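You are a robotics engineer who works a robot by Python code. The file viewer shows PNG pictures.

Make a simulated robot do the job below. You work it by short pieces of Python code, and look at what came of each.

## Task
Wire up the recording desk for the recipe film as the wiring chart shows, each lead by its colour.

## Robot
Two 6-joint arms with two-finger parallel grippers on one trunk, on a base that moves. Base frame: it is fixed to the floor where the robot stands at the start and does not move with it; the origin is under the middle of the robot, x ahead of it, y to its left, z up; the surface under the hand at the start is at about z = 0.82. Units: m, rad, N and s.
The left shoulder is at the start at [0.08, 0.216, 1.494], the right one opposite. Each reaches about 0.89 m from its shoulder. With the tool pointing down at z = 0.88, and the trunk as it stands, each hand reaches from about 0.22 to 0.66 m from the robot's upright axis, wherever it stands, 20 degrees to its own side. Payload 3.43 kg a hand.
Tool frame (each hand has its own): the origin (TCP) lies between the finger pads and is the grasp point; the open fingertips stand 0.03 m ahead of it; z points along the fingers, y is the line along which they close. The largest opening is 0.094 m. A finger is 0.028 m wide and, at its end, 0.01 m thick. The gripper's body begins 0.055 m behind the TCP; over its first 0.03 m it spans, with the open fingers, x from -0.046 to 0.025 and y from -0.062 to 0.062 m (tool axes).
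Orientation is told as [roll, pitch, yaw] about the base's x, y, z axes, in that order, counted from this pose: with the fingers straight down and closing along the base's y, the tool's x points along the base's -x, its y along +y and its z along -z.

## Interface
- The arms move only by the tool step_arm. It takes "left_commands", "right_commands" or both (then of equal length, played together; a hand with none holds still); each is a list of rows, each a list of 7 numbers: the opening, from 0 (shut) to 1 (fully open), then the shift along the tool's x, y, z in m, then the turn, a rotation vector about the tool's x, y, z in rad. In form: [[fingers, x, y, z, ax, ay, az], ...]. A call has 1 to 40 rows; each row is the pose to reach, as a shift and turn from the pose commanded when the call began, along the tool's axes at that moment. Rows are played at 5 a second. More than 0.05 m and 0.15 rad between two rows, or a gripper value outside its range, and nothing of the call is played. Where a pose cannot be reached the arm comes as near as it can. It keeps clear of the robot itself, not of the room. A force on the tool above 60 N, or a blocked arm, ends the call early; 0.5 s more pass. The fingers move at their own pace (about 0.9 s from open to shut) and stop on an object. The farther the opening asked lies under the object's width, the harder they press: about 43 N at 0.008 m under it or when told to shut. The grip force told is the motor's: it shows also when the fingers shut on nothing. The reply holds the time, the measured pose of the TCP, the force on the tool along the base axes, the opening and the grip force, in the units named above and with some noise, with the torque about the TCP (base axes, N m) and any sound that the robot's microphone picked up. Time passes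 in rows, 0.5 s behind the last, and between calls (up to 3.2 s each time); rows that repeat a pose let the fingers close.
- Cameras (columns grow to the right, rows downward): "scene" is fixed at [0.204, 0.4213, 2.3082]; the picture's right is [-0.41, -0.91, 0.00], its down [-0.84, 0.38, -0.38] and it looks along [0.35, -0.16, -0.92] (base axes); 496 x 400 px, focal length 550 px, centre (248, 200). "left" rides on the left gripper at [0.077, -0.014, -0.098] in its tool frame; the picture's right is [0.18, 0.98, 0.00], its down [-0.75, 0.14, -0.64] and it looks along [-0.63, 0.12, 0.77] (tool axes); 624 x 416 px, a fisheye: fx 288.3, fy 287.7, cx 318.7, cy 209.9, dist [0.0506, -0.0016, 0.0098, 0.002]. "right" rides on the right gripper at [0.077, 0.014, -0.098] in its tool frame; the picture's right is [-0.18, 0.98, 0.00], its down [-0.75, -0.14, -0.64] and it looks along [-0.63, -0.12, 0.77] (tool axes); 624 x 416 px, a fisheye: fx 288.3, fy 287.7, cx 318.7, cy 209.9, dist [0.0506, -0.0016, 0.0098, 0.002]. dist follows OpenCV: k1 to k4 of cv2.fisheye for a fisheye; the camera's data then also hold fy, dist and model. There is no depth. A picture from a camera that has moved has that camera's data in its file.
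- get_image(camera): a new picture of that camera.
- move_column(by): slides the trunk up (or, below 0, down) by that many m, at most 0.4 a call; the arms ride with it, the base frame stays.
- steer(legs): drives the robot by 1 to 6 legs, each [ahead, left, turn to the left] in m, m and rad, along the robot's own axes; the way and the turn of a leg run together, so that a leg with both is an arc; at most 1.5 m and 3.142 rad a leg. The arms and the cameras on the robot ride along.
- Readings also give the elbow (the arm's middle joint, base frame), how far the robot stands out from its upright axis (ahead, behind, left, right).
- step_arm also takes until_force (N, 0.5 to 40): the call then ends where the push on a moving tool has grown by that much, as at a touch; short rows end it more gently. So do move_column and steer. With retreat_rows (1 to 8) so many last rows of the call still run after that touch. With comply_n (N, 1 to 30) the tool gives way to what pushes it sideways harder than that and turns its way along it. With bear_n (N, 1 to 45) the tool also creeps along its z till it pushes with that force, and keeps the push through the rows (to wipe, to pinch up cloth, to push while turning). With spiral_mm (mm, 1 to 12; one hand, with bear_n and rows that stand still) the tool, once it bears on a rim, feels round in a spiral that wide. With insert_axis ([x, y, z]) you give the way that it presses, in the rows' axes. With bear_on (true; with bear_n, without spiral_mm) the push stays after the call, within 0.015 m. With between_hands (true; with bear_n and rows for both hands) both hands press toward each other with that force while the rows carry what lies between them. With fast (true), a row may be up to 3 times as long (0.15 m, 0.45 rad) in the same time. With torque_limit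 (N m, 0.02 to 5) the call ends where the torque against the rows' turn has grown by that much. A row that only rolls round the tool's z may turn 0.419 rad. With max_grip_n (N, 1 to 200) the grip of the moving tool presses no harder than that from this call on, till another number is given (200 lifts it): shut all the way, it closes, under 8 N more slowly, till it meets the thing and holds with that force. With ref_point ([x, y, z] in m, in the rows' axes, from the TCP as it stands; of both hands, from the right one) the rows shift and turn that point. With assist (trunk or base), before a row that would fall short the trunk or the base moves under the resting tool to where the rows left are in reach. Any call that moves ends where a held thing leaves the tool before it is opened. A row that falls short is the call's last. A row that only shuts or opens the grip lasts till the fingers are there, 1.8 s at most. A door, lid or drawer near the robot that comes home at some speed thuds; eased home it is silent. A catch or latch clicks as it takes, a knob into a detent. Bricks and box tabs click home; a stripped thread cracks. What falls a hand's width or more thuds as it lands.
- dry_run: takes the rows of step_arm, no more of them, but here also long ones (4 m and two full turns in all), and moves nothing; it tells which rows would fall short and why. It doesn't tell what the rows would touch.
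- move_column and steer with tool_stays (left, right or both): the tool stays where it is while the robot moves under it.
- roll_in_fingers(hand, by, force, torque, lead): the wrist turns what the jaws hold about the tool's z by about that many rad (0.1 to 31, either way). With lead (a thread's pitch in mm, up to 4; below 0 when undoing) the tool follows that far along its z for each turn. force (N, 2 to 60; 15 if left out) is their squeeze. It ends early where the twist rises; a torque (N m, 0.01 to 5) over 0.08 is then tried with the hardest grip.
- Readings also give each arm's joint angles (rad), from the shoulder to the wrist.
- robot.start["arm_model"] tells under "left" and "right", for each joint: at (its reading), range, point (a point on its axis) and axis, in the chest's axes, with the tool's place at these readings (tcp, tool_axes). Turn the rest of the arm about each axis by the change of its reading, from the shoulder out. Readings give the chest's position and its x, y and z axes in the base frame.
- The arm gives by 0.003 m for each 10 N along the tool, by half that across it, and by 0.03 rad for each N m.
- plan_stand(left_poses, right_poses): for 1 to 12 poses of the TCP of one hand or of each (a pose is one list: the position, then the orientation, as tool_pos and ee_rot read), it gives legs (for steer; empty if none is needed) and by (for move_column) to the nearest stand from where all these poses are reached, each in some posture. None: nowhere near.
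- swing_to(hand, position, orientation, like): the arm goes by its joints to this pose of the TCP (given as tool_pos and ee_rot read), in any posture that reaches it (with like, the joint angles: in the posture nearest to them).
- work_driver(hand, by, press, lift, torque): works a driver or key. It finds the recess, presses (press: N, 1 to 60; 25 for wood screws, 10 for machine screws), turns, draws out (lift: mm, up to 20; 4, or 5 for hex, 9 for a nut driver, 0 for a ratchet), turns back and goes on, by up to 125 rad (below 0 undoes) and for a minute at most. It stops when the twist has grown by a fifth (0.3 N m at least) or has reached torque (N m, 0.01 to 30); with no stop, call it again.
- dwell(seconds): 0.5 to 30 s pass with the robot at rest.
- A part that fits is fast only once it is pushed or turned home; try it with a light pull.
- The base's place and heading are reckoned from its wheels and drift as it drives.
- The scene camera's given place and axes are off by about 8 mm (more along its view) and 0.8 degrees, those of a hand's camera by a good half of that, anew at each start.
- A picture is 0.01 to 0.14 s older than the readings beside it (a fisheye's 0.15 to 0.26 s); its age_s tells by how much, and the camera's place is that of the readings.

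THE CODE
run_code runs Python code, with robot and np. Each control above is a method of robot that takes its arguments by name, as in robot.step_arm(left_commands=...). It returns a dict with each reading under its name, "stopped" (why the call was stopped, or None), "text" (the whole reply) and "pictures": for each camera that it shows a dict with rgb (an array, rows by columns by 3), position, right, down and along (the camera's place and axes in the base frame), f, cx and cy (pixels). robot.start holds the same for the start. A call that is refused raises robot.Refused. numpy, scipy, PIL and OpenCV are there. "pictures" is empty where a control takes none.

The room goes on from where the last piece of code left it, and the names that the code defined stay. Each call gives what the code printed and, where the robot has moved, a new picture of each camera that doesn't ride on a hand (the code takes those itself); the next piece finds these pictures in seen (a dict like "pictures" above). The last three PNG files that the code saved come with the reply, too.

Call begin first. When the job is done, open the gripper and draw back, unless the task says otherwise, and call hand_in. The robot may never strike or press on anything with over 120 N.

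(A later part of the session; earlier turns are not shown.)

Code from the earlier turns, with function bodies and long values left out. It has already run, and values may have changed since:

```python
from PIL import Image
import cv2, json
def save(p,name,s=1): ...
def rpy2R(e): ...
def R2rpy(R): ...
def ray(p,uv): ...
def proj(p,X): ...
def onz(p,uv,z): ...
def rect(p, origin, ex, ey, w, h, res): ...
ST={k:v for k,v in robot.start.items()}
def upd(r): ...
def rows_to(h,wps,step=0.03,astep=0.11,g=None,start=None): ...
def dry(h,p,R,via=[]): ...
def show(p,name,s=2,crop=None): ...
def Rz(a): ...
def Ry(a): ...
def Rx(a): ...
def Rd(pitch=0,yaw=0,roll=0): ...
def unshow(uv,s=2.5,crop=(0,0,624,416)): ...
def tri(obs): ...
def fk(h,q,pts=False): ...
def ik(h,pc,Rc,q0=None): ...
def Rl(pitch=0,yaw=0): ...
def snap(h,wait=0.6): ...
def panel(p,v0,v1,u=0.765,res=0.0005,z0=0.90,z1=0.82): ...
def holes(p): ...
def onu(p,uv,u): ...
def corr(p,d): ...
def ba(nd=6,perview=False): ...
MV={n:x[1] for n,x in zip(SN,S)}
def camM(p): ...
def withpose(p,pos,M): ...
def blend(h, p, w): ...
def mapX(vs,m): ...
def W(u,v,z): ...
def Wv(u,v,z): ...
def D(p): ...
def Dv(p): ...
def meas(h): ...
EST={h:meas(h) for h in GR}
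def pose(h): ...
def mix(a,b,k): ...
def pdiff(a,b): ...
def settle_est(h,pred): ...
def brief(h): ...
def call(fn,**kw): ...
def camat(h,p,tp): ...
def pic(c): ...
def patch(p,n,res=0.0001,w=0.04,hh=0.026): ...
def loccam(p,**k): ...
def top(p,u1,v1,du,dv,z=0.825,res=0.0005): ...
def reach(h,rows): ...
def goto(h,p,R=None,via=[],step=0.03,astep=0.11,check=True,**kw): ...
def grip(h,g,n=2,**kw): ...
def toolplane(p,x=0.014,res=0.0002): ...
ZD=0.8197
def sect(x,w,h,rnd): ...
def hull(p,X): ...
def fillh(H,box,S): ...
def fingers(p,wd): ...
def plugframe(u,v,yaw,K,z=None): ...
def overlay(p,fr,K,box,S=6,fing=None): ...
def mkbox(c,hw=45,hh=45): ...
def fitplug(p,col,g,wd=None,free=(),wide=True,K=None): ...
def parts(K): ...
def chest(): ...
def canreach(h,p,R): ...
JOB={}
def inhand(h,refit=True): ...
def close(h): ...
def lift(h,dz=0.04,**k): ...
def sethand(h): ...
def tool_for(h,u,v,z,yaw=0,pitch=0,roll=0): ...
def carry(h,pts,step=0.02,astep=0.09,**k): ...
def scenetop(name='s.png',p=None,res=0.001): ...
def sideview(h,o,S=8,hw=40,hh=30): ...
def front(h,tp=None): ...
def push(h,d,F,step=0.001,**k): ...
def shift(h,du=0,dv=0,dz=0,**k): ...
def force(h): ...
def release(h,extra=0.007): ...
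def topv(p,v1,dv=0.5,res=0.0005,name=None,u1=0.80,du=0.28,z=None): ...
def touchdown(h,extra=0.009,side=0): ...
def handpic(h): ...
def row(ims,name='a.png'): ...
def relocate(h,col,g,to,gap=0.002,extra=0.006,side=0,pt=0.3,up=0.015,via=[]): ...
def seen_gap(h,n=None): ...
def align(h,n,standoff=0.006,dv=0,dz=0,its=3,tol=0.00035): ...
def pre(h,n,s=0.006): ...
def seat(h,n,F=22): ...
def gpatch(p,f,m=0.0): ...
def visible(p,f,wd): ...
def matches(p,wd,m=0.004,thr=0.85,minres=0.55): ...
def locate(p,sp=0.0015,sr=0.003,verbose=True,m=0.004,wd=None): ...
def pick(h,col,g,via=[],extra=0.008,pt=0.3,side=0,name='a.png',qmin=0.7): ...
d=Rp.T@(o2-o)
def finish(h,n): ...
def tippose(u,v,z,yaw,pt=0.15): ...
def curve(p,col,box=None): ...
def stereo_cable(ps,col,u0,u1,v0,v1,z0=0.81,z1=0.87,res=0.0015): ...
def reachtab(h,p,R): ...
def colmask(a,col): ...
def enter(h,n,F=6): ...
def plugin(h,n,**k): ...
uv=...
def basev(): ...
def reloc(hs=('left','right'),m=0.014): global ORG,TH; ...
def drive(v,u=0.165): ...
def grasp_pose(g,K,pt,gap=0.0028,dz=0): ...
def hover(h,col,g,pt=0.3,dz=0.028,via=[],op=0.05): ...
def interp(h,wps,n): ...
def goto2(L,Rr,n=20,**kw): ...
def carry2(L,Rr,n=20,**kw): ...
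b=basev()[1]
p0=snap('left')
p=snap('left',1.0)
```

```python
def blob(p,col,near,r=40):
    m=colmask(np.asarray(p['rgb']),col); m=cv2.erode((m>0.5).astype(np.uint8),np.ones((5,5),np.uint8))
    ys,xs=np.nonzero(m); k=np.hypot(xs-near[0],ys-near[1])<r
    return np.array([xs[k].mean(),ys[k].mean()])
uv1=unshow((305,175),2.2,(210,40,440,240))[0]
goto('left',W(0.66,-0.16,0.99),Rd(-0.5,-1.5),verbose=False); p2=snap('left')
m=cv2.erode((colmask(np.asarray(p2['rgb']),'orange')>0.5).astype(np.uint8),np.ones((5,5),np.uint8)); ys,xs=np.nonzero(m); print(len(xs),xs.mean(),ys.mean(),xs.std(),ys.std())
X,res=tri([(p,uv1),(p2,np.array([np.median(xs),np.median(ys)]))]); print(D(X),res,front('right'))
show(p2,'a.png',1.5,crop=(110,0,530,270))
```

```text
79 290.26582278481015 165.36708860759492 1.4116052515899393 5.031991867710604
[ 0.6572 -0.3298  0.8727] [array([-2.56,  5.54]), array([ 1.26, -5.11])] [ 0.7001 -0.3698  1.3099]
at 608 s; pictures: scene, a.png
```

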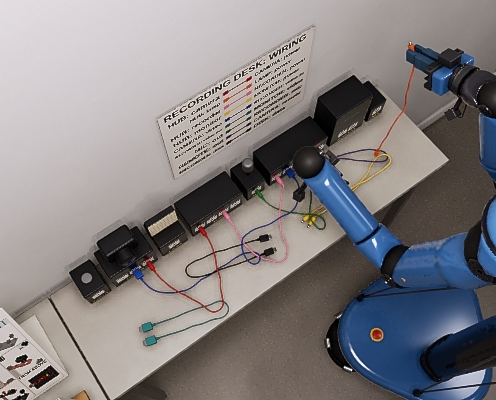

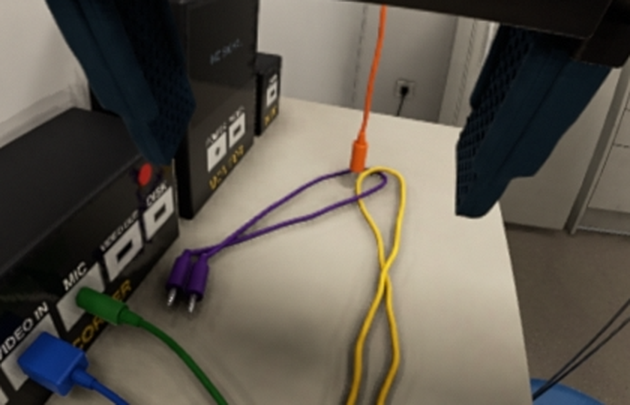

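```python
goto('left',W(0.60,-0.10,0.96),Rd(-0.55,-1.1),verbose=False)
for pt in(-0.9,-0.7,-0.5): print(pt,canreach('right',*tool_for('right',0.63,-0.34,1.31,0,pt)),canreach('right',*tool_for('right',0.63,-0.34,1.31,0.4,pt)))
carry('right',[(0.635,-0.34,1.31,0,-0.85)],step=0.006,verbose=False); robot.dwell(seconds=3)
carry('right',[(0.635,-0.36,1.27,0,-0.8),(0.64,-0.44,1.20,0,-0.7),(0.66,-0.54,1.11,0,-0.5),(0.69,-0.61,1.03,0.1,-0.35)],step=0.012,verbose=False)
goto('left',W(0.58,-0.28,0.96),Rd(-0.3),verbose=False); p=snap('left'); topv(p,-0.10,0.48,name='b.png',u1=0.78,du=0.27,res=0.0006);
```

```text
-0.9 None None
-0.7 0.0 None
-0.5 None None
Traceback (most recent call last):
  File "code69", line 5, in <module>
    carry('right',[(0.635,-0.36,1.27,0,-0.8),(0.64,-0.44,1.20,0,-0.7),(0.66,-0.54,1.11,0,-0.5),(0.69,-0.61,1.03,0.1,-0.35)],step=0.012,verbose=False)
    ~~~~~^^^^^^^^^^^^^^^^^^^^^^^^^^^^^^^^^^^^^^^^^^^^^^^^^^^^^^^^^^^^^^^^^^^^^^^^^^^^^^^^^^^^^^^^^^^^^^^^^^^^^^^^^^^^^^^^^^^^^^^^^^^^^^^^^^^^^^^^^^^^
  File "code25", line 12, in carry
    return goto(h,*L[-1],via=L[:-1],step=step,astep=astep,**k)
  File "code19", line 11, in goto
    if not ok: raise RuntimeError(t)
               ^^^^^^^^^^^^^^^^^^^^^
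RuntimeError: right hand would fall short: row 1, 2, 3, 4, 5, 6, 7, 8, 9, 10, 11, 12, 13, 14 (row 1: joint 3 at its end (1 is at the shoulder); short by 0.022 m and 0.017 rad; another posture of the arm reaches the last pose; with assist the robot looks for a place from which the rows are in reach)
at 616 s; pictures: scene
```

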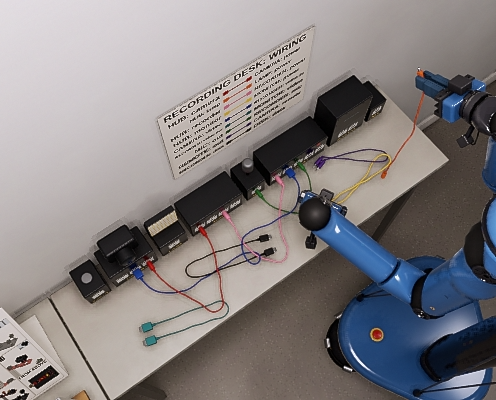

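```python
brief('right')
r=call(robot.steer,legs=[[-0.08,0,0]],tool_stays='both')
for h in EST: EST[h]=meas(h)
print(basev(),ST['stopped']); brief('right'); robot.dwell(seconds=3)
carry('right',[(0.635,-0.36,1.27,0,-0.8),(0.64,-0.44,1.20,0,-0.65),(0.66,-0.54,1.11,0,-0.45),(0.69,-0.61,1.03,0.1,-0.35)],step=0.012,verbose=False)
goto('left',W(0.58,-0.28,0.96),Rd(-0.3),verbose=False); p=snap('left'); topv(p,-0.10,0.48,name='b.png',u1=0.78,du=0.27,res=0.0006);
```

```text
right t 612.7 uvz [ 0.5995 -0.339   1.3099] rpy [-0.013 -1.153  0.009] F [ 0.3  0.1 -0.1] w 0.0111 gf 43.1 stop None {}
[ 0.1671 -0.3244  0.    ] None
right t 616.3 uvz [ 0.5995 -0.3391  1.3099] rpy [-0.013 -1.153  0.009] F [1.1 0.3 0. ] w 0.0111 gf 43.0 stop None {}
Traceback (most recent call last):
  File "code70", line 6, in <module>
    carry('right',[(0.635,-0.36,1.27,0,-0.8),(0.64,-0.44,1.20,0,-0.65),(0.66,-0.54,1.11,0,-0.45),(0.69,-0.61,1.03,0.1,-0.35)],step=0.012,verbose=False)
    ~~~~~^^^^^^^^^^^^^^^^^^^^^^^^^^^^^^^^^^^^^^^^^^^^^^^^^^^^^^^^^^^^^^^^^^^^^^^^^^^^^^^^^^^^^^^^^^^^^^^^^^^^^^^^^^^^^^^^^^^^^^^^^^^^^^^^^^^^^^^^^^^^^^
  File "code25", line 12, in carry
    return goto(h,*L[-1],via=L[:-1],step=step,astep=astep,**k)
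  File "code19", line 11, in goto
    if not ok: raise RuntimeError(t)
               ^^^^^^^^^^^^^^^^^^^^^
RuntimeError: right hand would fall short: row 1, 2, 3, 4, 5, 6, 7, 8, 9, 10, 11, 12, 13 (row 1: joint 3 at its end (1 is at the shoulder); short by 0.011 m and 0.017 rad; another posture of the arm reaches the last pose; with assist the robot looks for a place from which the rows are in reach)
at 619 s; pictures: scene
```

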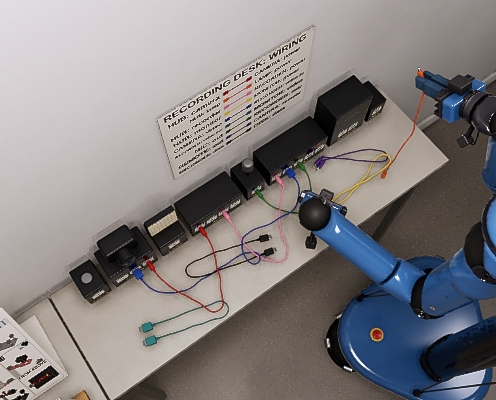

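```python
print(r['text'].split('chest axes')[1])
print(ST['right_joint angles'],ST['left_joint angles'])
for x in [(0.635,-0.34,1.31,0,-0.85),(0.635,-0.35,1.27,-0.3,-0.8),(0.64,-0.44,1.20,-0.5,-0.65),(0.64,-0.44,1.20,-0.9,-0.65),(0.66,-0.54,1.11,0,-0.45),(0.66,-0.54,1.11,-0.6,-0.45),(0.69,-0.61,1.03,0.1,-0.35)]: print(x,reachtab('right',*tool_for('right',*x)))
```

```text
: [[0.9788, 0.2049, -0.0002], [-0.2049, 0.9788, -0.0001], [0.0002, 0.0001, 1.0]]
cut short: leg 1
[-0.902, 0.258, 0.0, 2.56, -0.817, -1.777, 0.251] [0.353, -0.093, 0.0, 1.955, 0.555, -1.749, -1.306]
(0.635, -0.34, 1.31, 0, -0.85) [(0.05, 0.05), (0, 0.0), (-0.05, None), (-0.1, None)]
(0.635, -0.35, 1.27, -0.3, -0.8) [(0.05, 0.24), (0, 0.17), (-0.05, 0.09), (-0.1, 0.02)]
(0.64, -0.44, 1.2, -0.5, -0.65) [(0.05, 0.22), (0, 0.11), (-0.05, 0.01), (-0.1, None)]
(0.64, -0.44, 1.2, -0.9, -0.65) [(0.05, None), (0, None), (-0.05, None), (-0.1, None)]
(0.66, -0.54, 1.11, 0, -0.45) [(0.05, 0.2), (0, 0.09), (-0.05, 0.01), (-0.1, None)]
(0.66, -0.54, 1.11, -0.6, -0.45) [(0.05, 0.32), (0, 0.22), (-0.05, 0.07), (-0.1, None)]
(0.69, -0.61, 1.03, 0.1, -0.35) [(0.05, 0.5), (0, 0.38), (-0.05, 0.28), (-0.1, 0.17)]
at 619 s; pictures: none, as the robot has not moved
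```

```python
def column(by):
    call(robot.move_column,by=by)
    for h in EST: EST[h]=meas(h)
column(0.055)
carry('right',[(0.635,-0.34,1.32,-0.3,-0.85)],step=0.005,astep=0.03,verbose=False); robot.dwell(seconds=3)
carry('right',[(0.635,-0.36,1.27,-0.3,-0.8),(0.64,-0.44,1.20,-0.35,-0.65),(0.66,-0.54,1.11,-0.25,-0.45),(0.69,-0.61,1.03,0.0,-0.35)],step=0.012,verbose=False)
goto('left',W(0.58,-0.28,0.96),Rd(-0.3),verbose=False); p=snap('left'); topv(p,-0.10,0.48,name='b.png',u1=0.78,du=0.27,res=0.0006);
```

```text
Traceback (most recent call last):
  File "code72", line 6, in <module>
    carry('right',[(0.635,-0.34,1.32,-0.3,-0.85)],step=0.005,astep=0.03,verbose=False); robot.dwell(seconds=3)
    ~~~~~^^^^^^^^^^^^^^^^^^^^^^^^^^^^^^^^^^^^^^^^^^^^^^^^^^^^^^^^^^^^^^^^^^^^^^^^^^^^^
  File "code25", line 12, in carry
    return goto(h,*L[-1],via=L[:-1],step=step,astep=astep,**k)
  File "code19", line 11, in goto
    if not ok: raise RuntimeError(t)
               ^^^^^^^^^^^^^^^^^^^^^
RuntimeError: right hand would fall short: row 10 (row 10: the arm would meet the robot's body; short by 0.007 m and 0.052 rad; no clear posture reaches the last pose from here; it does with the base -0.071 m ahead and 0.071 to the left; it does with the tool turned by [0.087, 0.175, 0.175] rad about the base axes; with assist the robot looks for a place from which the rows are in reach)
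at 621 s; pictures: scene
```

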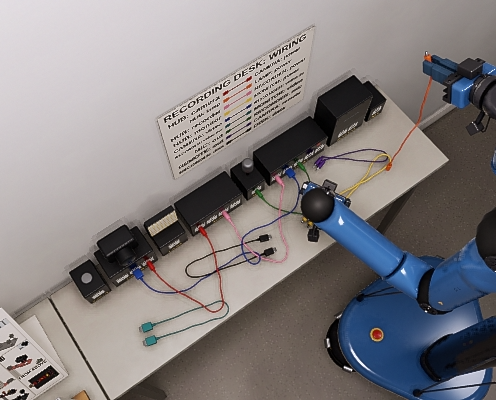

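```python
carry('right',[(0.715,-0.34,1.36,0,-0.85)],step=0.006,verbose=False)
goto('left',W(0.66,-0.08,1.0),Rd(-0.5,-0.6),verbose=False)
drive(basev()[1],u=basev()[0]-0.08); robot.dwell(seconds=5); print(front('right'))
carry('right',[(0.635,-0.34,1.31,0,-0.8)],step=0.006,verbose=False); robot.dwell(seconds=3)
carry('right',[(0.635,-0.36,1.27,0,-0.8),(0.64,-0.44,1.20,0,-0.65),(0.66,-0.54,1.11,0,-0.45),(0.69,-0.61,1.03,0.0,-0.35)],step=0.012,verbose=False)
goto('left',W(0.58,-0.28,0.96),Rd(-0.3),verbose=False); reloc(('left',)); p=snap('left'); topv(p,-0.10,0.48,name='b.png',u1=0.78,du=0.27,res=0.0006);
```

```text
base [ 0.0867 -0.3262  0.    ] heading off -0.01 None None
[ 0.6259 -0.3403  1.3629]
reloc: too few labels 1
at 650 s; pictures: scene, b.png
```

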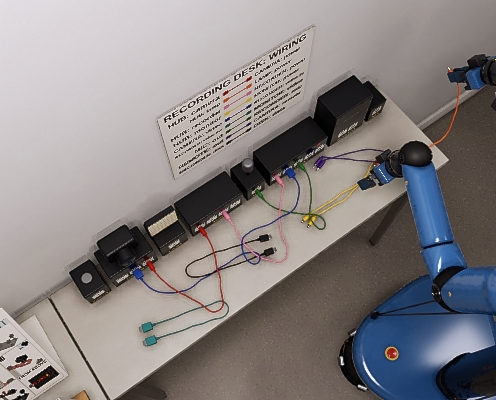

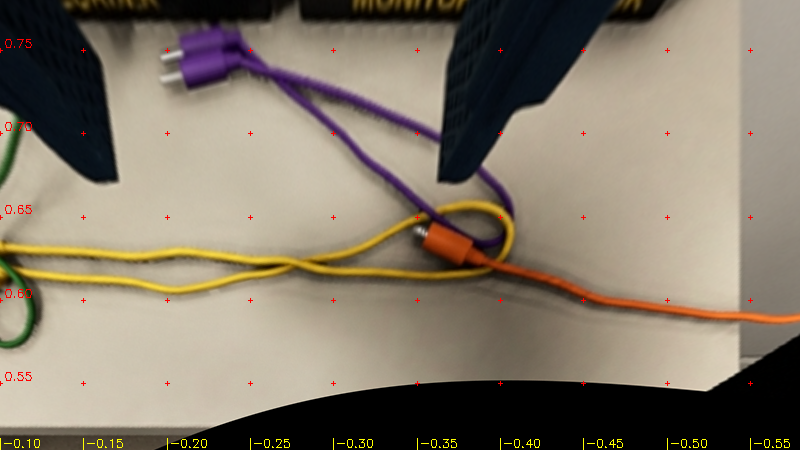

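```python
goto('left',W(0.56,-0.20,1.03),Rd(-0.45),verbose=False)
column(-0.055)
carry('right',[(0.61,-0.66,1.0,0.0,-0.3)],step=0.01,verbose=False)
drive(-0.42,u=0.165)
goto('left',W(0.62,-0.32,0.96),Rd(-0.35),verbose=False); reloc(('left',)); print(front('right'))
p=snap('left'); topv(p,-0.14,0.44,name='b.png',u1=0.78,du=0.27,res=0.0006);
```

```text
base [ 0.1621 -0.4196  0.    ] heading off -0.007 None None
  reloc 5 labels; shift mm [-1.2  0.8] yaw 0.0006 res 0.1
  reloc 5 labels; shift mm [-0. -0.] yaw -0.0001 res 0.1
[ 0.6874 -0.7519  1.0018]
at 659 s; pictures: scene, b.png
```

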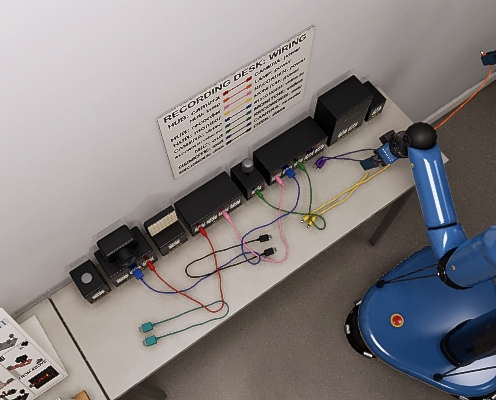

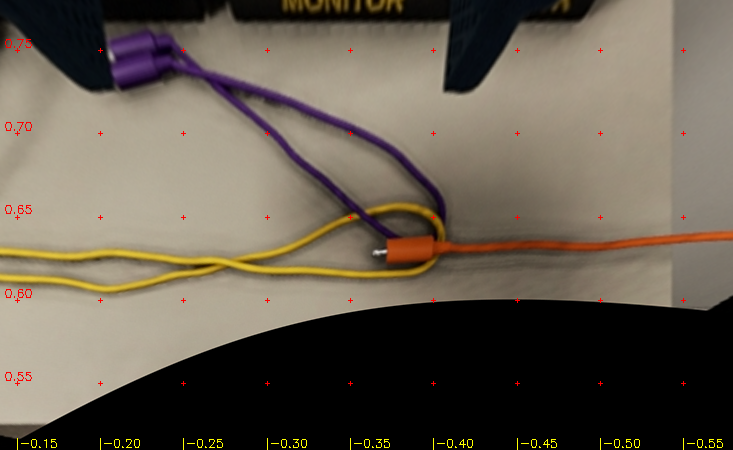

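```python
carry('right',[(0.687,-0.825,1.0,0.0,-0.3)],step=0.006,until_force=3,verbose=False)
carry('right',[(0.687,-0.80,0.97,0.0,-0.3)],step=0.006,verbose=False)
p=snap('left'); topv(p,-0.14,0.44,name='b.png',u1=0.78,du=0.27,res=0.0006);
```

```text
at 666 s; pictures: scene, b.png
```

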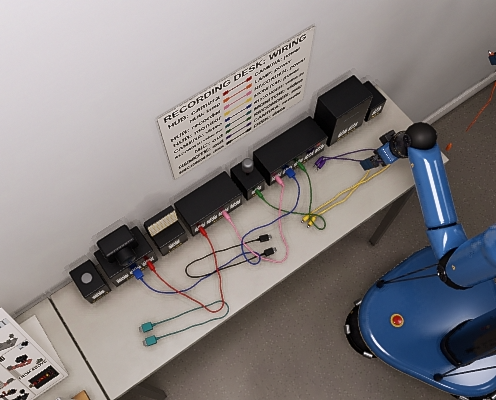

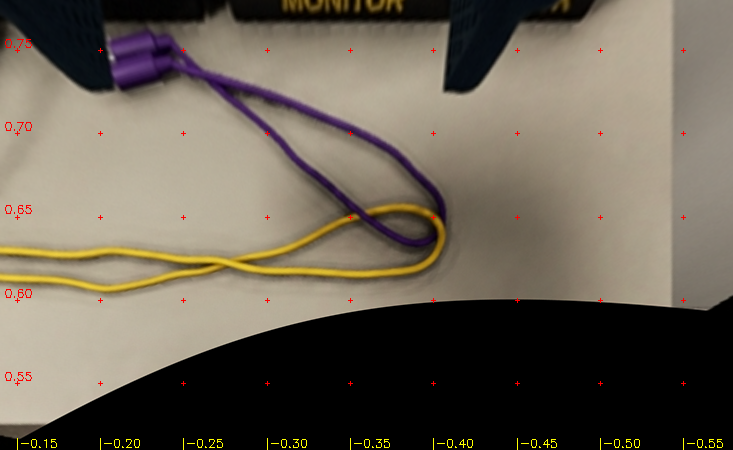

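```python
HEARD=[]
def call(fn,**kw):
    for k in [k for k in ST if 'sound' in k or 'heard' in k]: del ST[k]
    r=upd(fn(**kw))
    if ST.get('heard'): HEARD.append((ST['time'],ST['heard'])); print('  HEARD',ST['heard'])
    if 'cut short' in r['text'] or 'fell short' in r['text']: print('  SHORT',r['text'].split('\n')[-1])
    return r
goto('left',W(0.62,-0.12,1.0),Rd(-0.45),verbose=False)
carry('right',[(0.70,-0.80,1.15,0,-0.55),(0.72,-0.78,1.37,0,-0.85)],step=0.012,verbose=False)
drive(-0.25,u=0.085); print(front('right'))
for x in [(0.59,-0.2,1.35,0,-0.8),(0.59,-0.25,1.25,-0.3,-0.7),(0.58,-0.36,1.15,-0.7,-0.5),(0.58,-0.48,1.03,-1.1,-0.3),(0.58,-0.58,0.92,-1.4,-0.1)]: print(x,reachtab('right',*tool_for('right',*x)))
```

```text
base [ 0.084  -0.2433  0.    ] heading off -0.0046 None None
[ 0.6365 -0.6016  1.3704]
(0.59, -0.2, 1.35, 0, -0.8) [(0.05, 0.23), (0, 0.14), (-0.05, 0.05), (-0.1, None)]
(0.59, -0.25, 1.25, -0.3, -0.7) [(0.05, 0.24), (0, 0.14), (-0.05, 0.06), (-0.1, None)]
(0.58, -0.36, 1.15, -0.7, -0.5) [(0.05, 0.12), (0, 0.01), (-0.05, None), (-0.1, None)]
(0.58, -0.48, 1.03, -1.1, -0.3) [(0.05, 0.21), (0, 0.08), (-0.05, None), (-0.1, None)]
(0.58, -0.58, 0.92, -1.4, -0.1) [(0.05, 0.42), (0, 0.28), (-0.05, 0.14), (-0.1, 0.0)]
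at 682 s; pictures: scene
```

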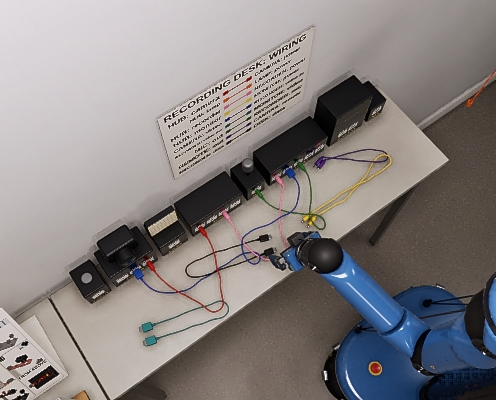

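```python
column(0.05)
carry('right',[(0.62,-0.4,1.38,0,-0.85),(0.60,-0.2,1.345,0,-0.8)],step=0.012,verbose=False)
goto('left',W(0.58,-0.02,0.95),Rd(-0.55,-1.3),verbose=False); robot.dwell(seconds=10)
def dangle(col,h='left'):
    out=[]
    for i in range(3):
        p=snap(h,0.5); s_=pic('scene')
        m=cv2.erode((colmask(np.asarray(p['rgb']),col)>0.5).astype(np.uint8),np.ones((5,5),np.uint8)); ys,xs=np.nonzero(m)
        print(len(xs),np.median(xs),np.median(ys))
    return p,np.array([np.median(xs),np.median(ys)])
p,uv=dangle('orange'); d=D(p['position']); r_=Dv(ray(p,uv)[0])
for v in(-0.17,-0.2,-0.23): print(d+r_*(v-d[1])/r_[1])
show(p,'a.png',1.5,crop=(110,0,530,270)); scenetop('b.png');
```

```text
Traceback (most recent call last):
  File "code77", line 3, in <module>
    carry('right',[(0.62,-0.4,1.38,0,-0.85),(0.60,-0.2,1.345,0,-0.8)],step=0.012,verbose=False)
    ~~~~~^^^^^^^^^^^^^^^^^^^^^^^^^^^^^^^^^^^^^^^^^^^^^^^^^^^^^^^^^^^^^^^^^^^^^^^^^^^^^^^^^^^^^^
  File "code25", line 12, in carry
    return goto(h,*L[-1],via=L[:-1],step=step,astep=astep,**k)
  File "code19", line 11, in goto
    if not ok: raise RuntimeError(t)
               ^^^^^^^^^^^^^^^^^^^^^
RuntimeError: right hand would fall short: row 2, 3, 4, 5, 6, 7, 8, 9, 10, 11, 12, 13, 14 (row 2: joint 3 at its end (1 is at the shoulder); short by 0.02 m and 0.0 rad; another posture of the arm reaches the last pose; with assist the robot looks for a place from which the rows are in reach)
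at 687 s; pictures: scene
```

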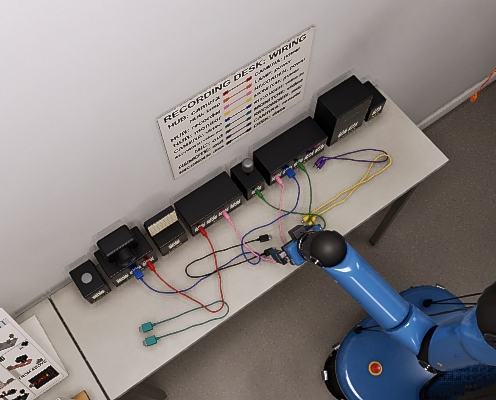

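```python
carry('right',[(0.69,-0.56,1.40,0,-0.8),(0.69,-0.35,1.38,0,-0.8),(0.60,-0.2,1.345,0,-0.8)],step=0.016,verbose=False)
goto('left',W(0.58,-0.02,0.95),Rd(-0.55,-1.3),verbose=False); robot.dwell(seconds=10)
def dangle(col,h='left'):
    for i in range(3):
        p=snap(h,0.5)
        m=cv2.erode((colmask(np.asarray(p['rgb']),col)>0.5).astype(np.uint8),np.ones((5,5),np.uint8)); ys,xs=np.nonzero(m)
        print(len(xs),np.median(xs),np.median(ys))
    return p,np.array([np.median(xs),np.median(ys)])
p,uv=dangle('orange'); d=D(p['position']); r_=Dv(ray(p,uv)[0])
for v in(-0.17,-0.2,-0.23): print(d+r_*(v-d[1])/r_[1])
show(p,'a.png',1.5,crop=(110,0,530,270)); scenetop('b.png');
```

```text
169 235.0 194.0
165 235.0 194.0
170 235.0 194.0
[ 0.5563 -0.17    0.9041]
[ 0.5589 -0.2     0.8936]
[ 0.5614 -0.23    0.8831]
at 712 s; pictures: scene, a.png, b.png
```

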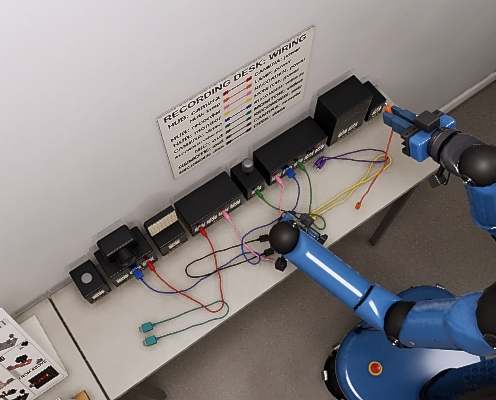

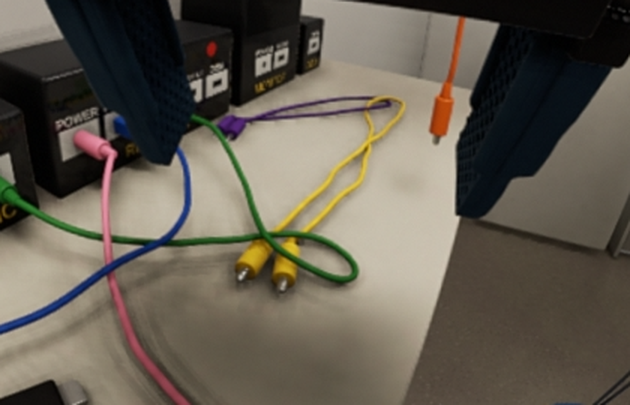

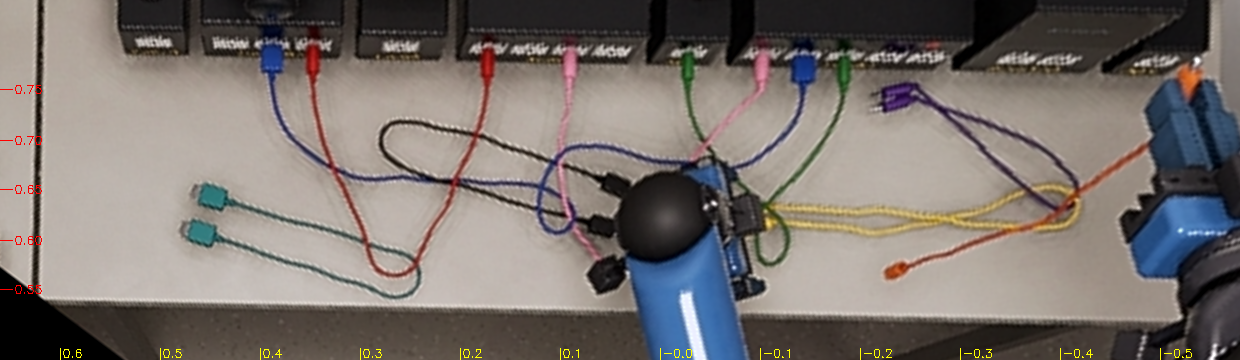

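```python
carry('right',[(0.615,-0.2,1.30,0,-0.8)],step=0.004,verbose=False)
carry('right',[(0.617,-0.27,1.24,-0.2,-0.7),(0.615,-0.38,1.15,-0.5,-0.55)],step=0.008,verbose=False)
p=snap('left'); 
carry('right',[(0.605,-0.50,1.04,-0.9,-0.3),(0.59,-0.61,0.93,-1.3,-0.1)],step=0.01,verbose=False)
p2=snap('left'); a=topv(p,-0.05,0.5,u1=0.68,du=0.18,res=0.0006); b=topv(p2,-0.05,0.5,u1=0.68,du=0.18,res=0.0006); Image.fromarray(np.vstack([a,b])).save('b.png')
```

```text
at 730 s; pictures: scene, b.png
```

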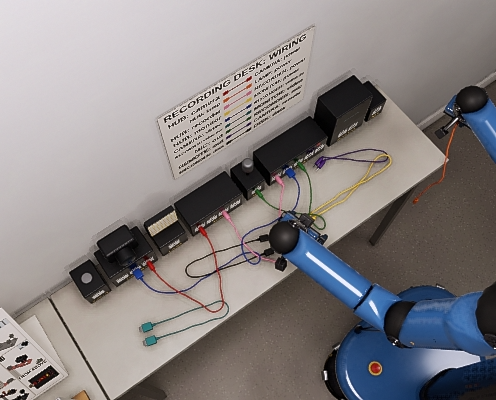

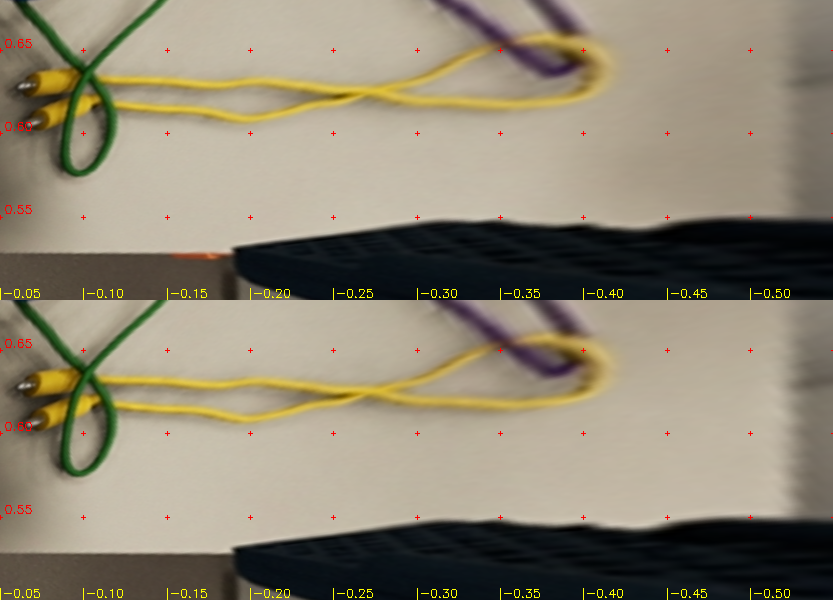

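```python
carry('right',[(0.57,-0.64,1.0,-0.8,-0.25),(0.60,-0.66,1.15,-0.3,-0.6),(0.64,-0.64,1.27,-0.1,-0.75)],step=0.012,until_force=3)
if not ST['stopped']:
    carry('right',[(0.69,-0.58,1.37,0,-0.8),(0.70,-0.35,1.38,0,-0.8),(0.715,-0.23,1.345,0,-0.8)],step=0.016,verbose=False)
    robot.dwell(seconds=10)
    p,uv=dangle('orange'); d=D(p['position']); r_=Dv(ray(p,uv)[0])
    for v in(-0.2,-0.23,-0.26): print(d+r_*(v-d[1])/r_[1])
    show(p,'a.png',1.5,crop=(110,0,530,270))
```

```text
right t 744.4 uvz [ 0.6029 -0.6354  1.2736] rpy [ 0.002 -1.046 -0.105] F [ 0.5 -0.5  0.1] w 0.0111 gf 43.2 stop None {}
166 323.0 227.0
170 323.0 227.0
167 323.0 227.0
[ 0.661  -0.2     0.9077]
[ 0.6743 -0.23    0.8988]
[ 0.6876 -0.26    0.8898]
at 763 s; pictures: scene, a.png
```

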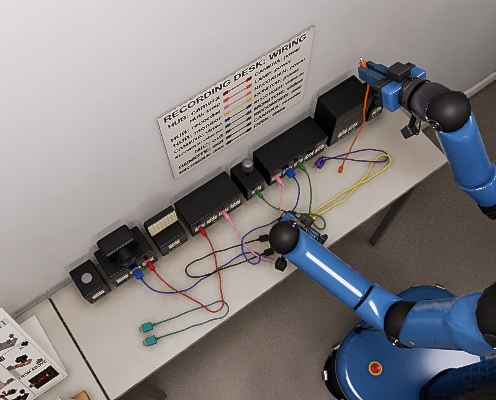

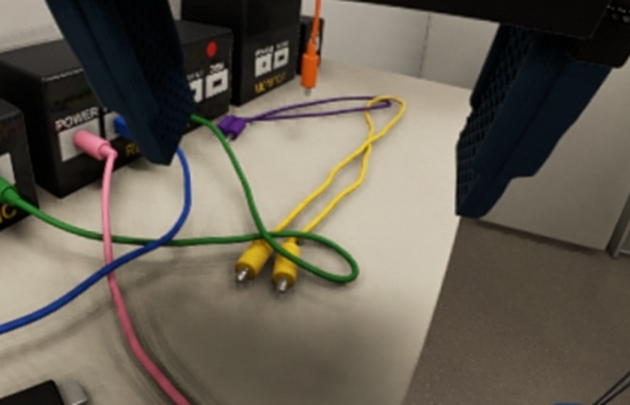

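```python
carry('right',[(0.715,-0.205,1.292,0,-0.8)],step=0.004,verbose=False)
carry('right',[(0.715,-0.26,1.275,0,-0.8),(0.715,-0.31,1.24,0,-0.75)],step=0.005,verbose=False)
p=snap('left')
carry('right',[(0.715,-0.38,1.18,0,-0.65),(0.715,-0.45,1.11,0,-0.5)],step=0.007,verbose=False)
p2=snap('left'); bx=(260,130,400,260)
row([overlay(q,None,None,bx,3) for q in(p,p2)])
```

```text
at 780 s; pictures: scene, a.png
```

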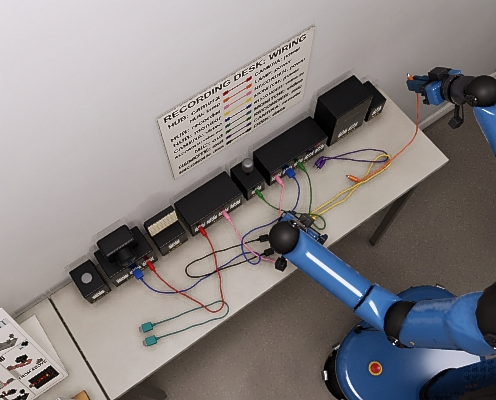

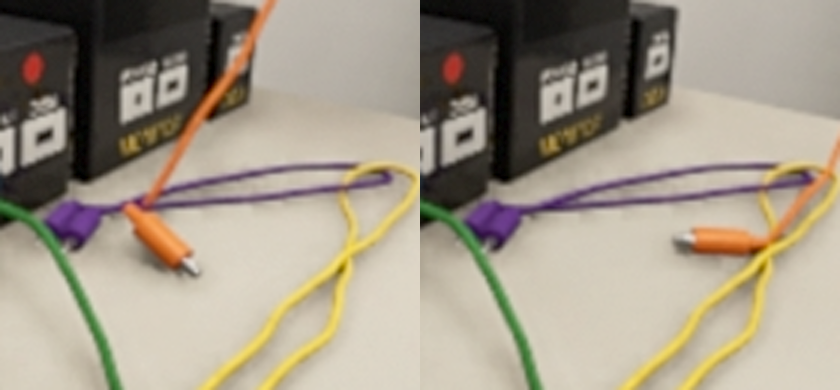

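```python
goto('left',W(0.56,-0.12,1.02),Rd(-0.45,-0.2),verbose=False)
carry('right',[(0.715,-0.48,1.12,0,-0.5)],step=0.007,verbose=False)
column(-0.06); print(front('right'))
goto('left',W(0.62,-0.22,0.95),Rd(-0.35,0.2),verbose=False); reloc(('left',))
p=snap('left'); topv(p,-0.10,0.36,name='b.png',u1=0.78,du=0.22,res=0.0005);
```

```text
[ 0.7158 -0.4792  1.0585]
  reloc 8 labels; shift mm [1.2 0.7] yaw 0.0025 res 0.13
  reloc 8 labels; shift mm [0. 0.] yaw 0.0 res 0.13
at 788 s; pictures: scene, b.png
```

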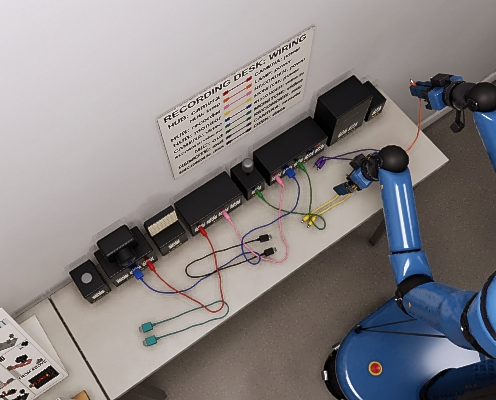

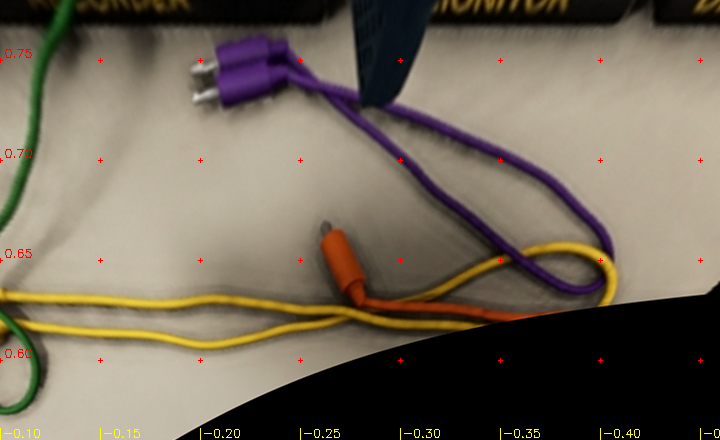

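```python
im=hover('left','orange',(0.662,-0.266,0.42)); J=JOB['left']; row([im],'b.png')
if J['q']>0.7 and relocate('left','orange',J['g'],(0.685,-0.235,0.8),gap=-0.012,extra=0.006):
    ok=pick('left','orange',(0.685,-0.235,0.8))
```

```text
fit orange [ 0.6583 -0.2671  0.4797] quality 0.97 {}
  dz 0.3
  closed: w 0.0117 gf 42.9 F [0.4, -0.4, 0.7] None
  fit orange [ 0.6856 -0.2364  0.8153] quality 0.97 {}
  touchdown dz 0.6 mm F [0.2, 0.5, 1.5] touched
  closed: w 0.0115 gf 42.8 F [0.3, -0.2, 0.8] None
picked 0.0115
at 808 s; pictures: scene, b.png, a.png
```

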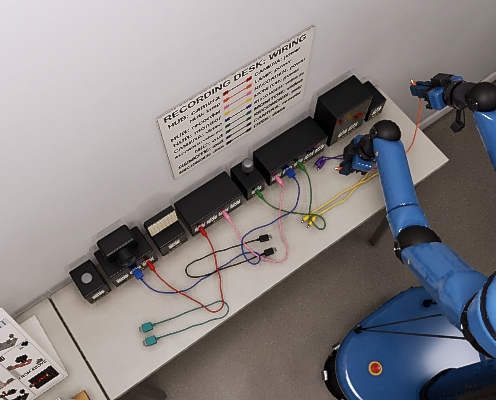

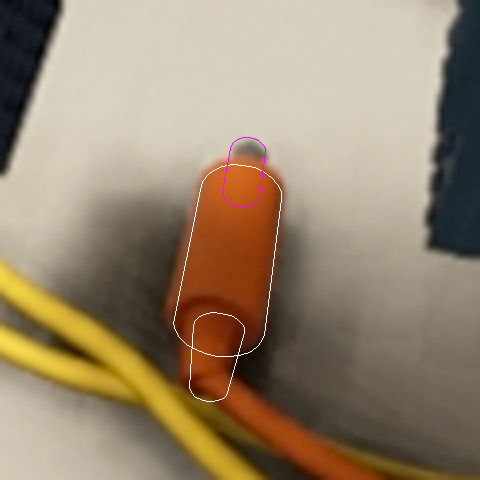

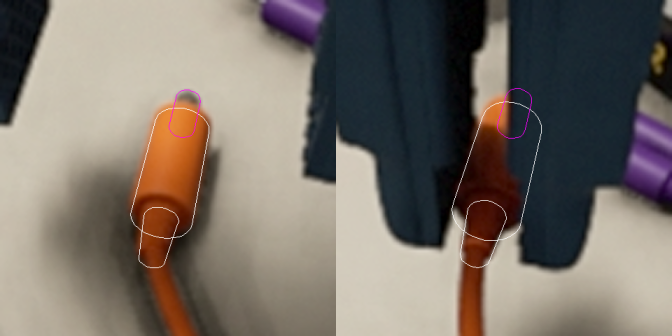

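```python
b=basev()[1]
carry2([(0.66,-0.20,0.98,0.3,-0.25),(0.60,b+0.12,1.13,0,-0.5)],[(0.67,-0.45,1.09,0,-0.5),(0.60,b-0.13,1.13,0,-0.5)],n=24)
drive(0.16,u=0.165); print(front('left'),front('right'))
carry2([(0.70,0.33,1.08,0,-0.4),(0.71,0.33,0.93,0,0)],[(0.70,0.13,1.08,0,-0.4),(0.71,0.14,0.92,0,0)],n=20)
ok=reloc(); scenetop('b.png');
```

```text
base [0.1676 0.154  0.    ] heading off -0.0091 None None
[0.6835 0.2783 1.1287] [0.6845 0.0277 1.1286]
  reloc 19 labels; shift mm [0.2 2. ] yaw 0.0018 res 0.16
  reloc 18 labels; shift mm [0. 0.] yaw -0.0001 res 0.16
at 822 s; pictures: scene, b.png
```

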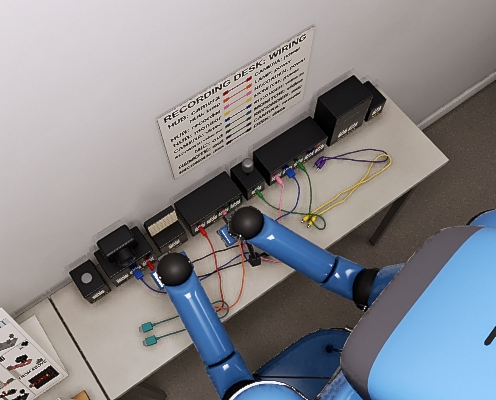

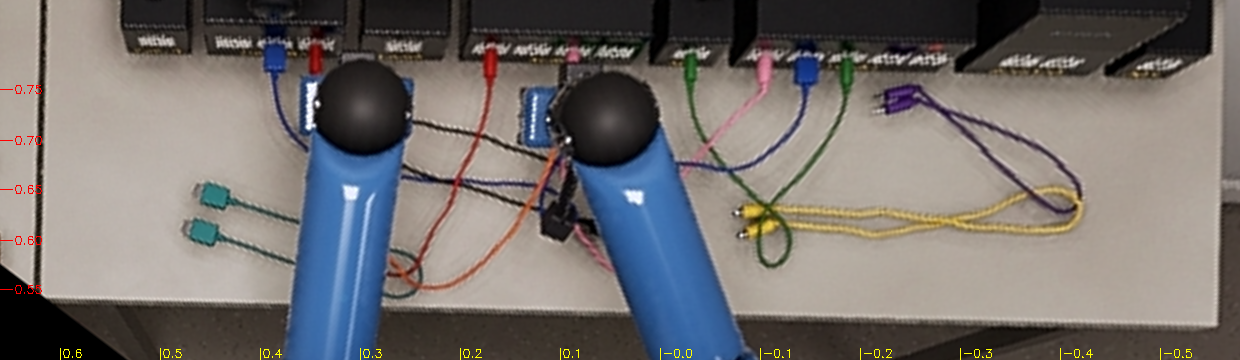

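```python
carry('right',[(0.745,MV['hub_lamp'],0.875,0),pre('right','hub_lamp',0.007)],step=0.012,verbose=False)
ok=plugin('right','hub_lamp',standoff=0.007)
if ok:
    goto('right',W(0.62,0.0,0.98),Rd(-0.4),via=[(W(0.66,0.14,0.97),Rd(-0.35))],g=1.0,verbose=False)
    carry('left',[(0.735,MV['lamp'],0.89,0),pre('left','lamp',0.007)],step=0.012,verbose=False)
    ok=plugin('left','lamp',standoff=0.007)
if ok: goto('left',W(0.60,0.36,0.98),Rd(-0.35),g=1.0,verbose=False); p=snap('left'); topv(loccam(p,verbose=False),0.56,0.6,name='b.png',du=0.28,res=0.0006)
```

```text
align 3 holes, err [-1.  -0.8  1.1  1.5 -3.3  1.6]
  align 3 holes, err [-0.2 -0.7 -0.1  1.3  2.4 -3.8]
  align 3 holes, err [-0.2 -0.6 -0.3  1.   2.5 -3.7]
  align 4 holes, err [ 0.7  0.3  0.4  1.2  2.8 -3.7]
  push: gap 7.4 mm F [-2.5 -1.3 -0.1] M [-0.02  0.1  -0.04] stopped []
  seen: gap 6.5 side 0.1 up -0.0 (6 holes) F [-2.2 -1.4  0.2]
  HEARD snap
  push: gap 0.8 mm F [-7.5 -2.6  2.5] M [-0.06  0.13 -0.11] stopped ['heard: snap']
  seen: gap 1.0 side 0.1 up -0.0 (6 holes) F [-7.2 -3.9  2.5]
  heard snap F now -0.2
  released F [0.3, -0.6, 0.1] None None
DONE hub_lamp orange
  align 8 holes, err [-0.8 -0.6  1.4  1.  -3.3 -3.9]
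  align 8 holes, err [ 0.5  0.6 -0.1  0.9 -2.8  4.7]
  align 8 holes, err [ 0.   0.5  0.8 -2.5 -0.7 -2. ]
  align 8 holes, err [-0.4 -0.3 -0.5 -2.6 -0.9 -1.9]
  push: gap 5.6 mm F [-1.1  0.9 -0.2] M [-0.03  0.01  0.03] stopped []
  seen: gap 6.9 side 0.0 up -0.1 (8 holes) F [ 0.   2.8 -2.2]
  HEARD snap
  push: gap 1.9 mm F [-4.9  3.1  1.1] M [0.09 0.06 0.03] stopped ['heard: snap']
  seen: gap 1.4 side 0.0 up -0.3 (7 holes) F [-7.3  3.6  0.6]
  heard snap F now -2.5
  released F [-0.2, 0.1, -0.4] None None
DONE lamp orange
at 868 s; pictures: scene, b.png
```

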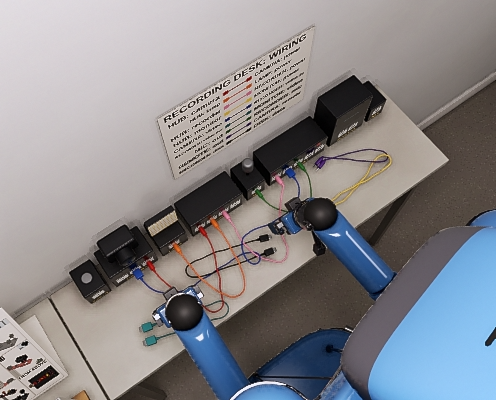

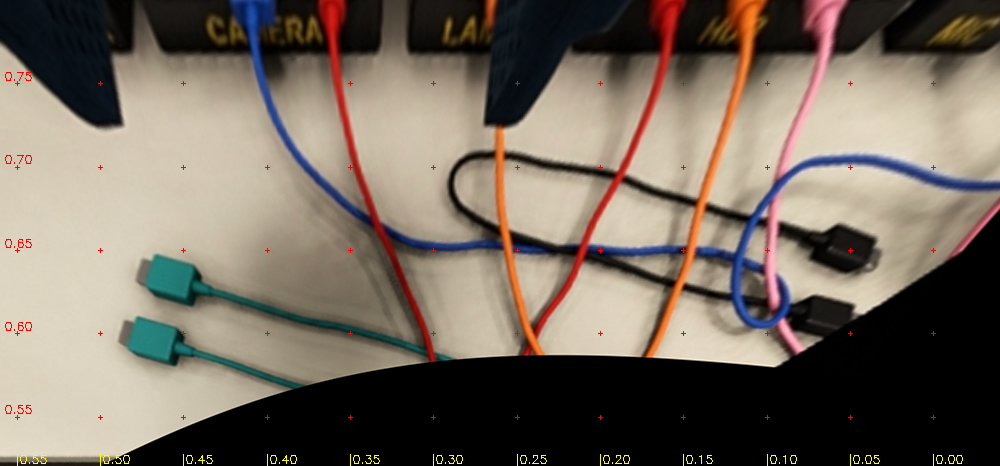

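```python
b=basev()[1]
goto2([(W(0.66,b+0.25,0.99),Rd(-0.4))],[(W(0.68,b-0.04,0.97),Rd(-0.4))],n=8)
drive(-0.24,u=0.125); reloc()
goto('right',W(0.66,-0.29,0.91),Rd(-0.3),verbose=False)
p=snap('right'); q=loccam(p,verbose=False); topv(q,-0.16,0.30,name='b.png',u1=0.78,du=0.17,res=0.00033,z=ZD+0.003);
```

```text
base [ 0.1239 -0.2427  0.    ] heading off -0.0098 None None
  reloc 16 labels; shift mm [-1.8 -0. ] yaw 0.0044 res 0.2
  reloc 16 labels; shift mm [ 0. -0.] yaw -0.0 res 0.21
at 876 s; pictures: scene, b.png
```

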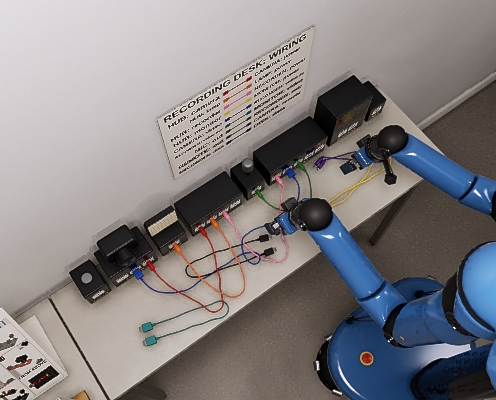

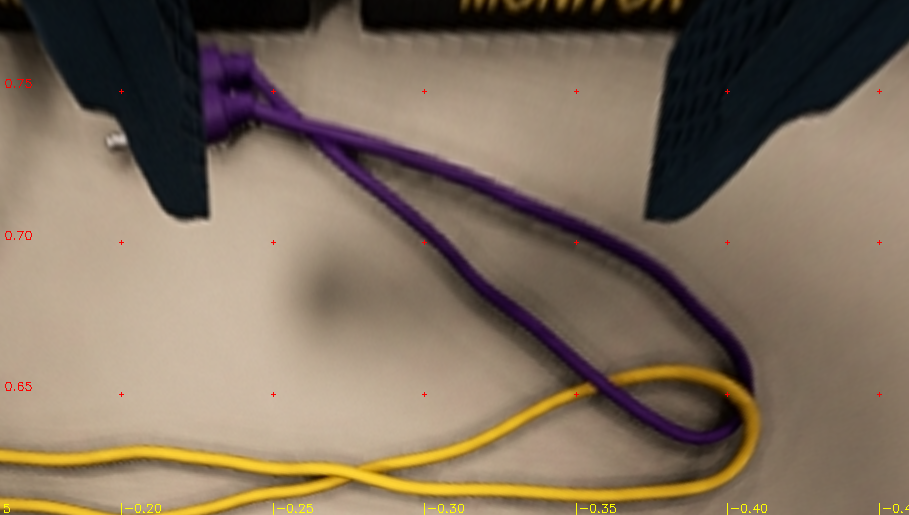

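```python
def pinch(h,u,v,yaw,z=None,op=0.018,pt=0.22,via=[]):
    z=ZD+0.0003 if z is None else z
    goto(h,*tippose(u,v,z+0.022,yaw,pt),g=op/0.094,verbose=False,hold=3,via=via)
    goto(h,*tippose(u,v,z-0.001,yaw,pt),step=0.002,until_force=2.5,verbose=False,check=False)
    grip(h,0.0,n=6,max_grip_n=20); print('  pinch w',ST[h+'_width'],'tip z',(pose(h)[0]-tippose(u,v,ZD,yaw,pt)[0])[2].round(4))
    return 0.002<ST[h+'_width']<0.0095
def unpinch(h,op=0.014):
    grip(h,op/0.094,n=4,max_grip_n=200); lift(h,0.04,verbose=False)
h='right'
if pinch(h,0.7115,-0.335,1.14,via=[(W(0.68,-0.34,0.90),Rd(-0.25,1.0))]):
    goto(h,*tippose(0.665,-0.335,ZD+0.008,1.55,0.22),via=[tippose(0.705,-0.338,ZD+0.012,1.2,0.22)],step=0.005,astep=0.04,verbose=False)
unpinch(h)
goto('right',W(0.64,-0.24,0.92),Rd(-0.3),g=1.0,verbose=False)
p=snap('right'); q=loccam(p,verbose=False); topv(q,-0.12,0.34,name='b.png',u1=0.78,du=0.19,res=0.0004,z=ZD+0.004);
```

```text
pinch w 0.0031 tip z -0.0007
at 895 s; pictures: scene, b.png
```

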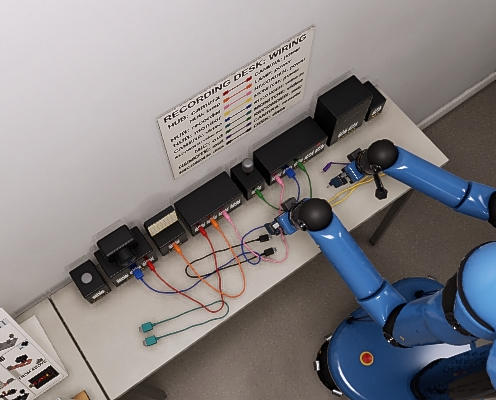

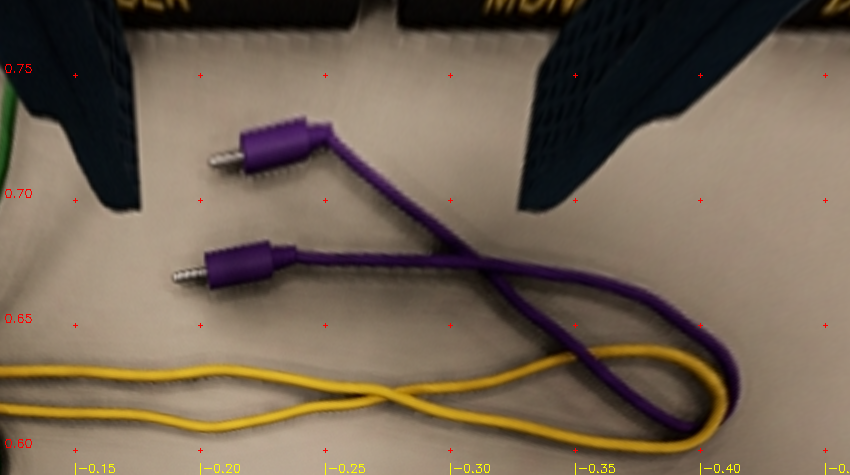

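```python
goto('left',W(0.60,0.06,0.98),Rd(-0.5,-0.5),verbose=False)
ok=pick('right','purple',(0.671,-0.203,1.77),via=[(W(0.66,-0.24,0.90),Rd(-0.3,1.3))],name='b.png')
if ok:
    carry('right',[(0.68,-0.25,0.95,1.1,-0.15),(0.70,-0.33,1.08,0.3,-0.45),(0.715,-0.36,1.20,0,-0.7)],until_force=3,step=0.02)
    if not ST['stopped']: carry('right',[(0.715,-0.35,1.36,0,-0.8)],until_force=3,step=0.02)
    goto('left',W(0.58,-0.02,0.95),Rd(-0.55,-1.3),verbose=False)
    p=snap('left',2); show(p,'a.png',1.5,crop=(110,0,530,270))
```

```text
fit purple [ 0.6709 -0.2043  1.7636] quality 0.92 {}
  touchdown dz 1.2 mm F [-0.1, -0.6, 0.8] touched
  closed: w 0.0105 gf 43.4 F [0.8, -0.3, 1.4] None
picked 0.0105
right t 922.5 uvz [ 0.6792 -0.3586  1.2043] rpy [ 0.001 -1.003  0.004] F [ 0.1  0.7 -1.2] w 0.0105 gf 42.7 stop None {}
right t 929.5 uvz [ 0.6776 -0.3506  1.3621] rpy [-0.005 -1.097  0.004] F [ 0.3 -0.1 -1.1] w 0.0105 gf 42.9 stop None {}
at 935 s; pictures: scene, b.png, a.png
```

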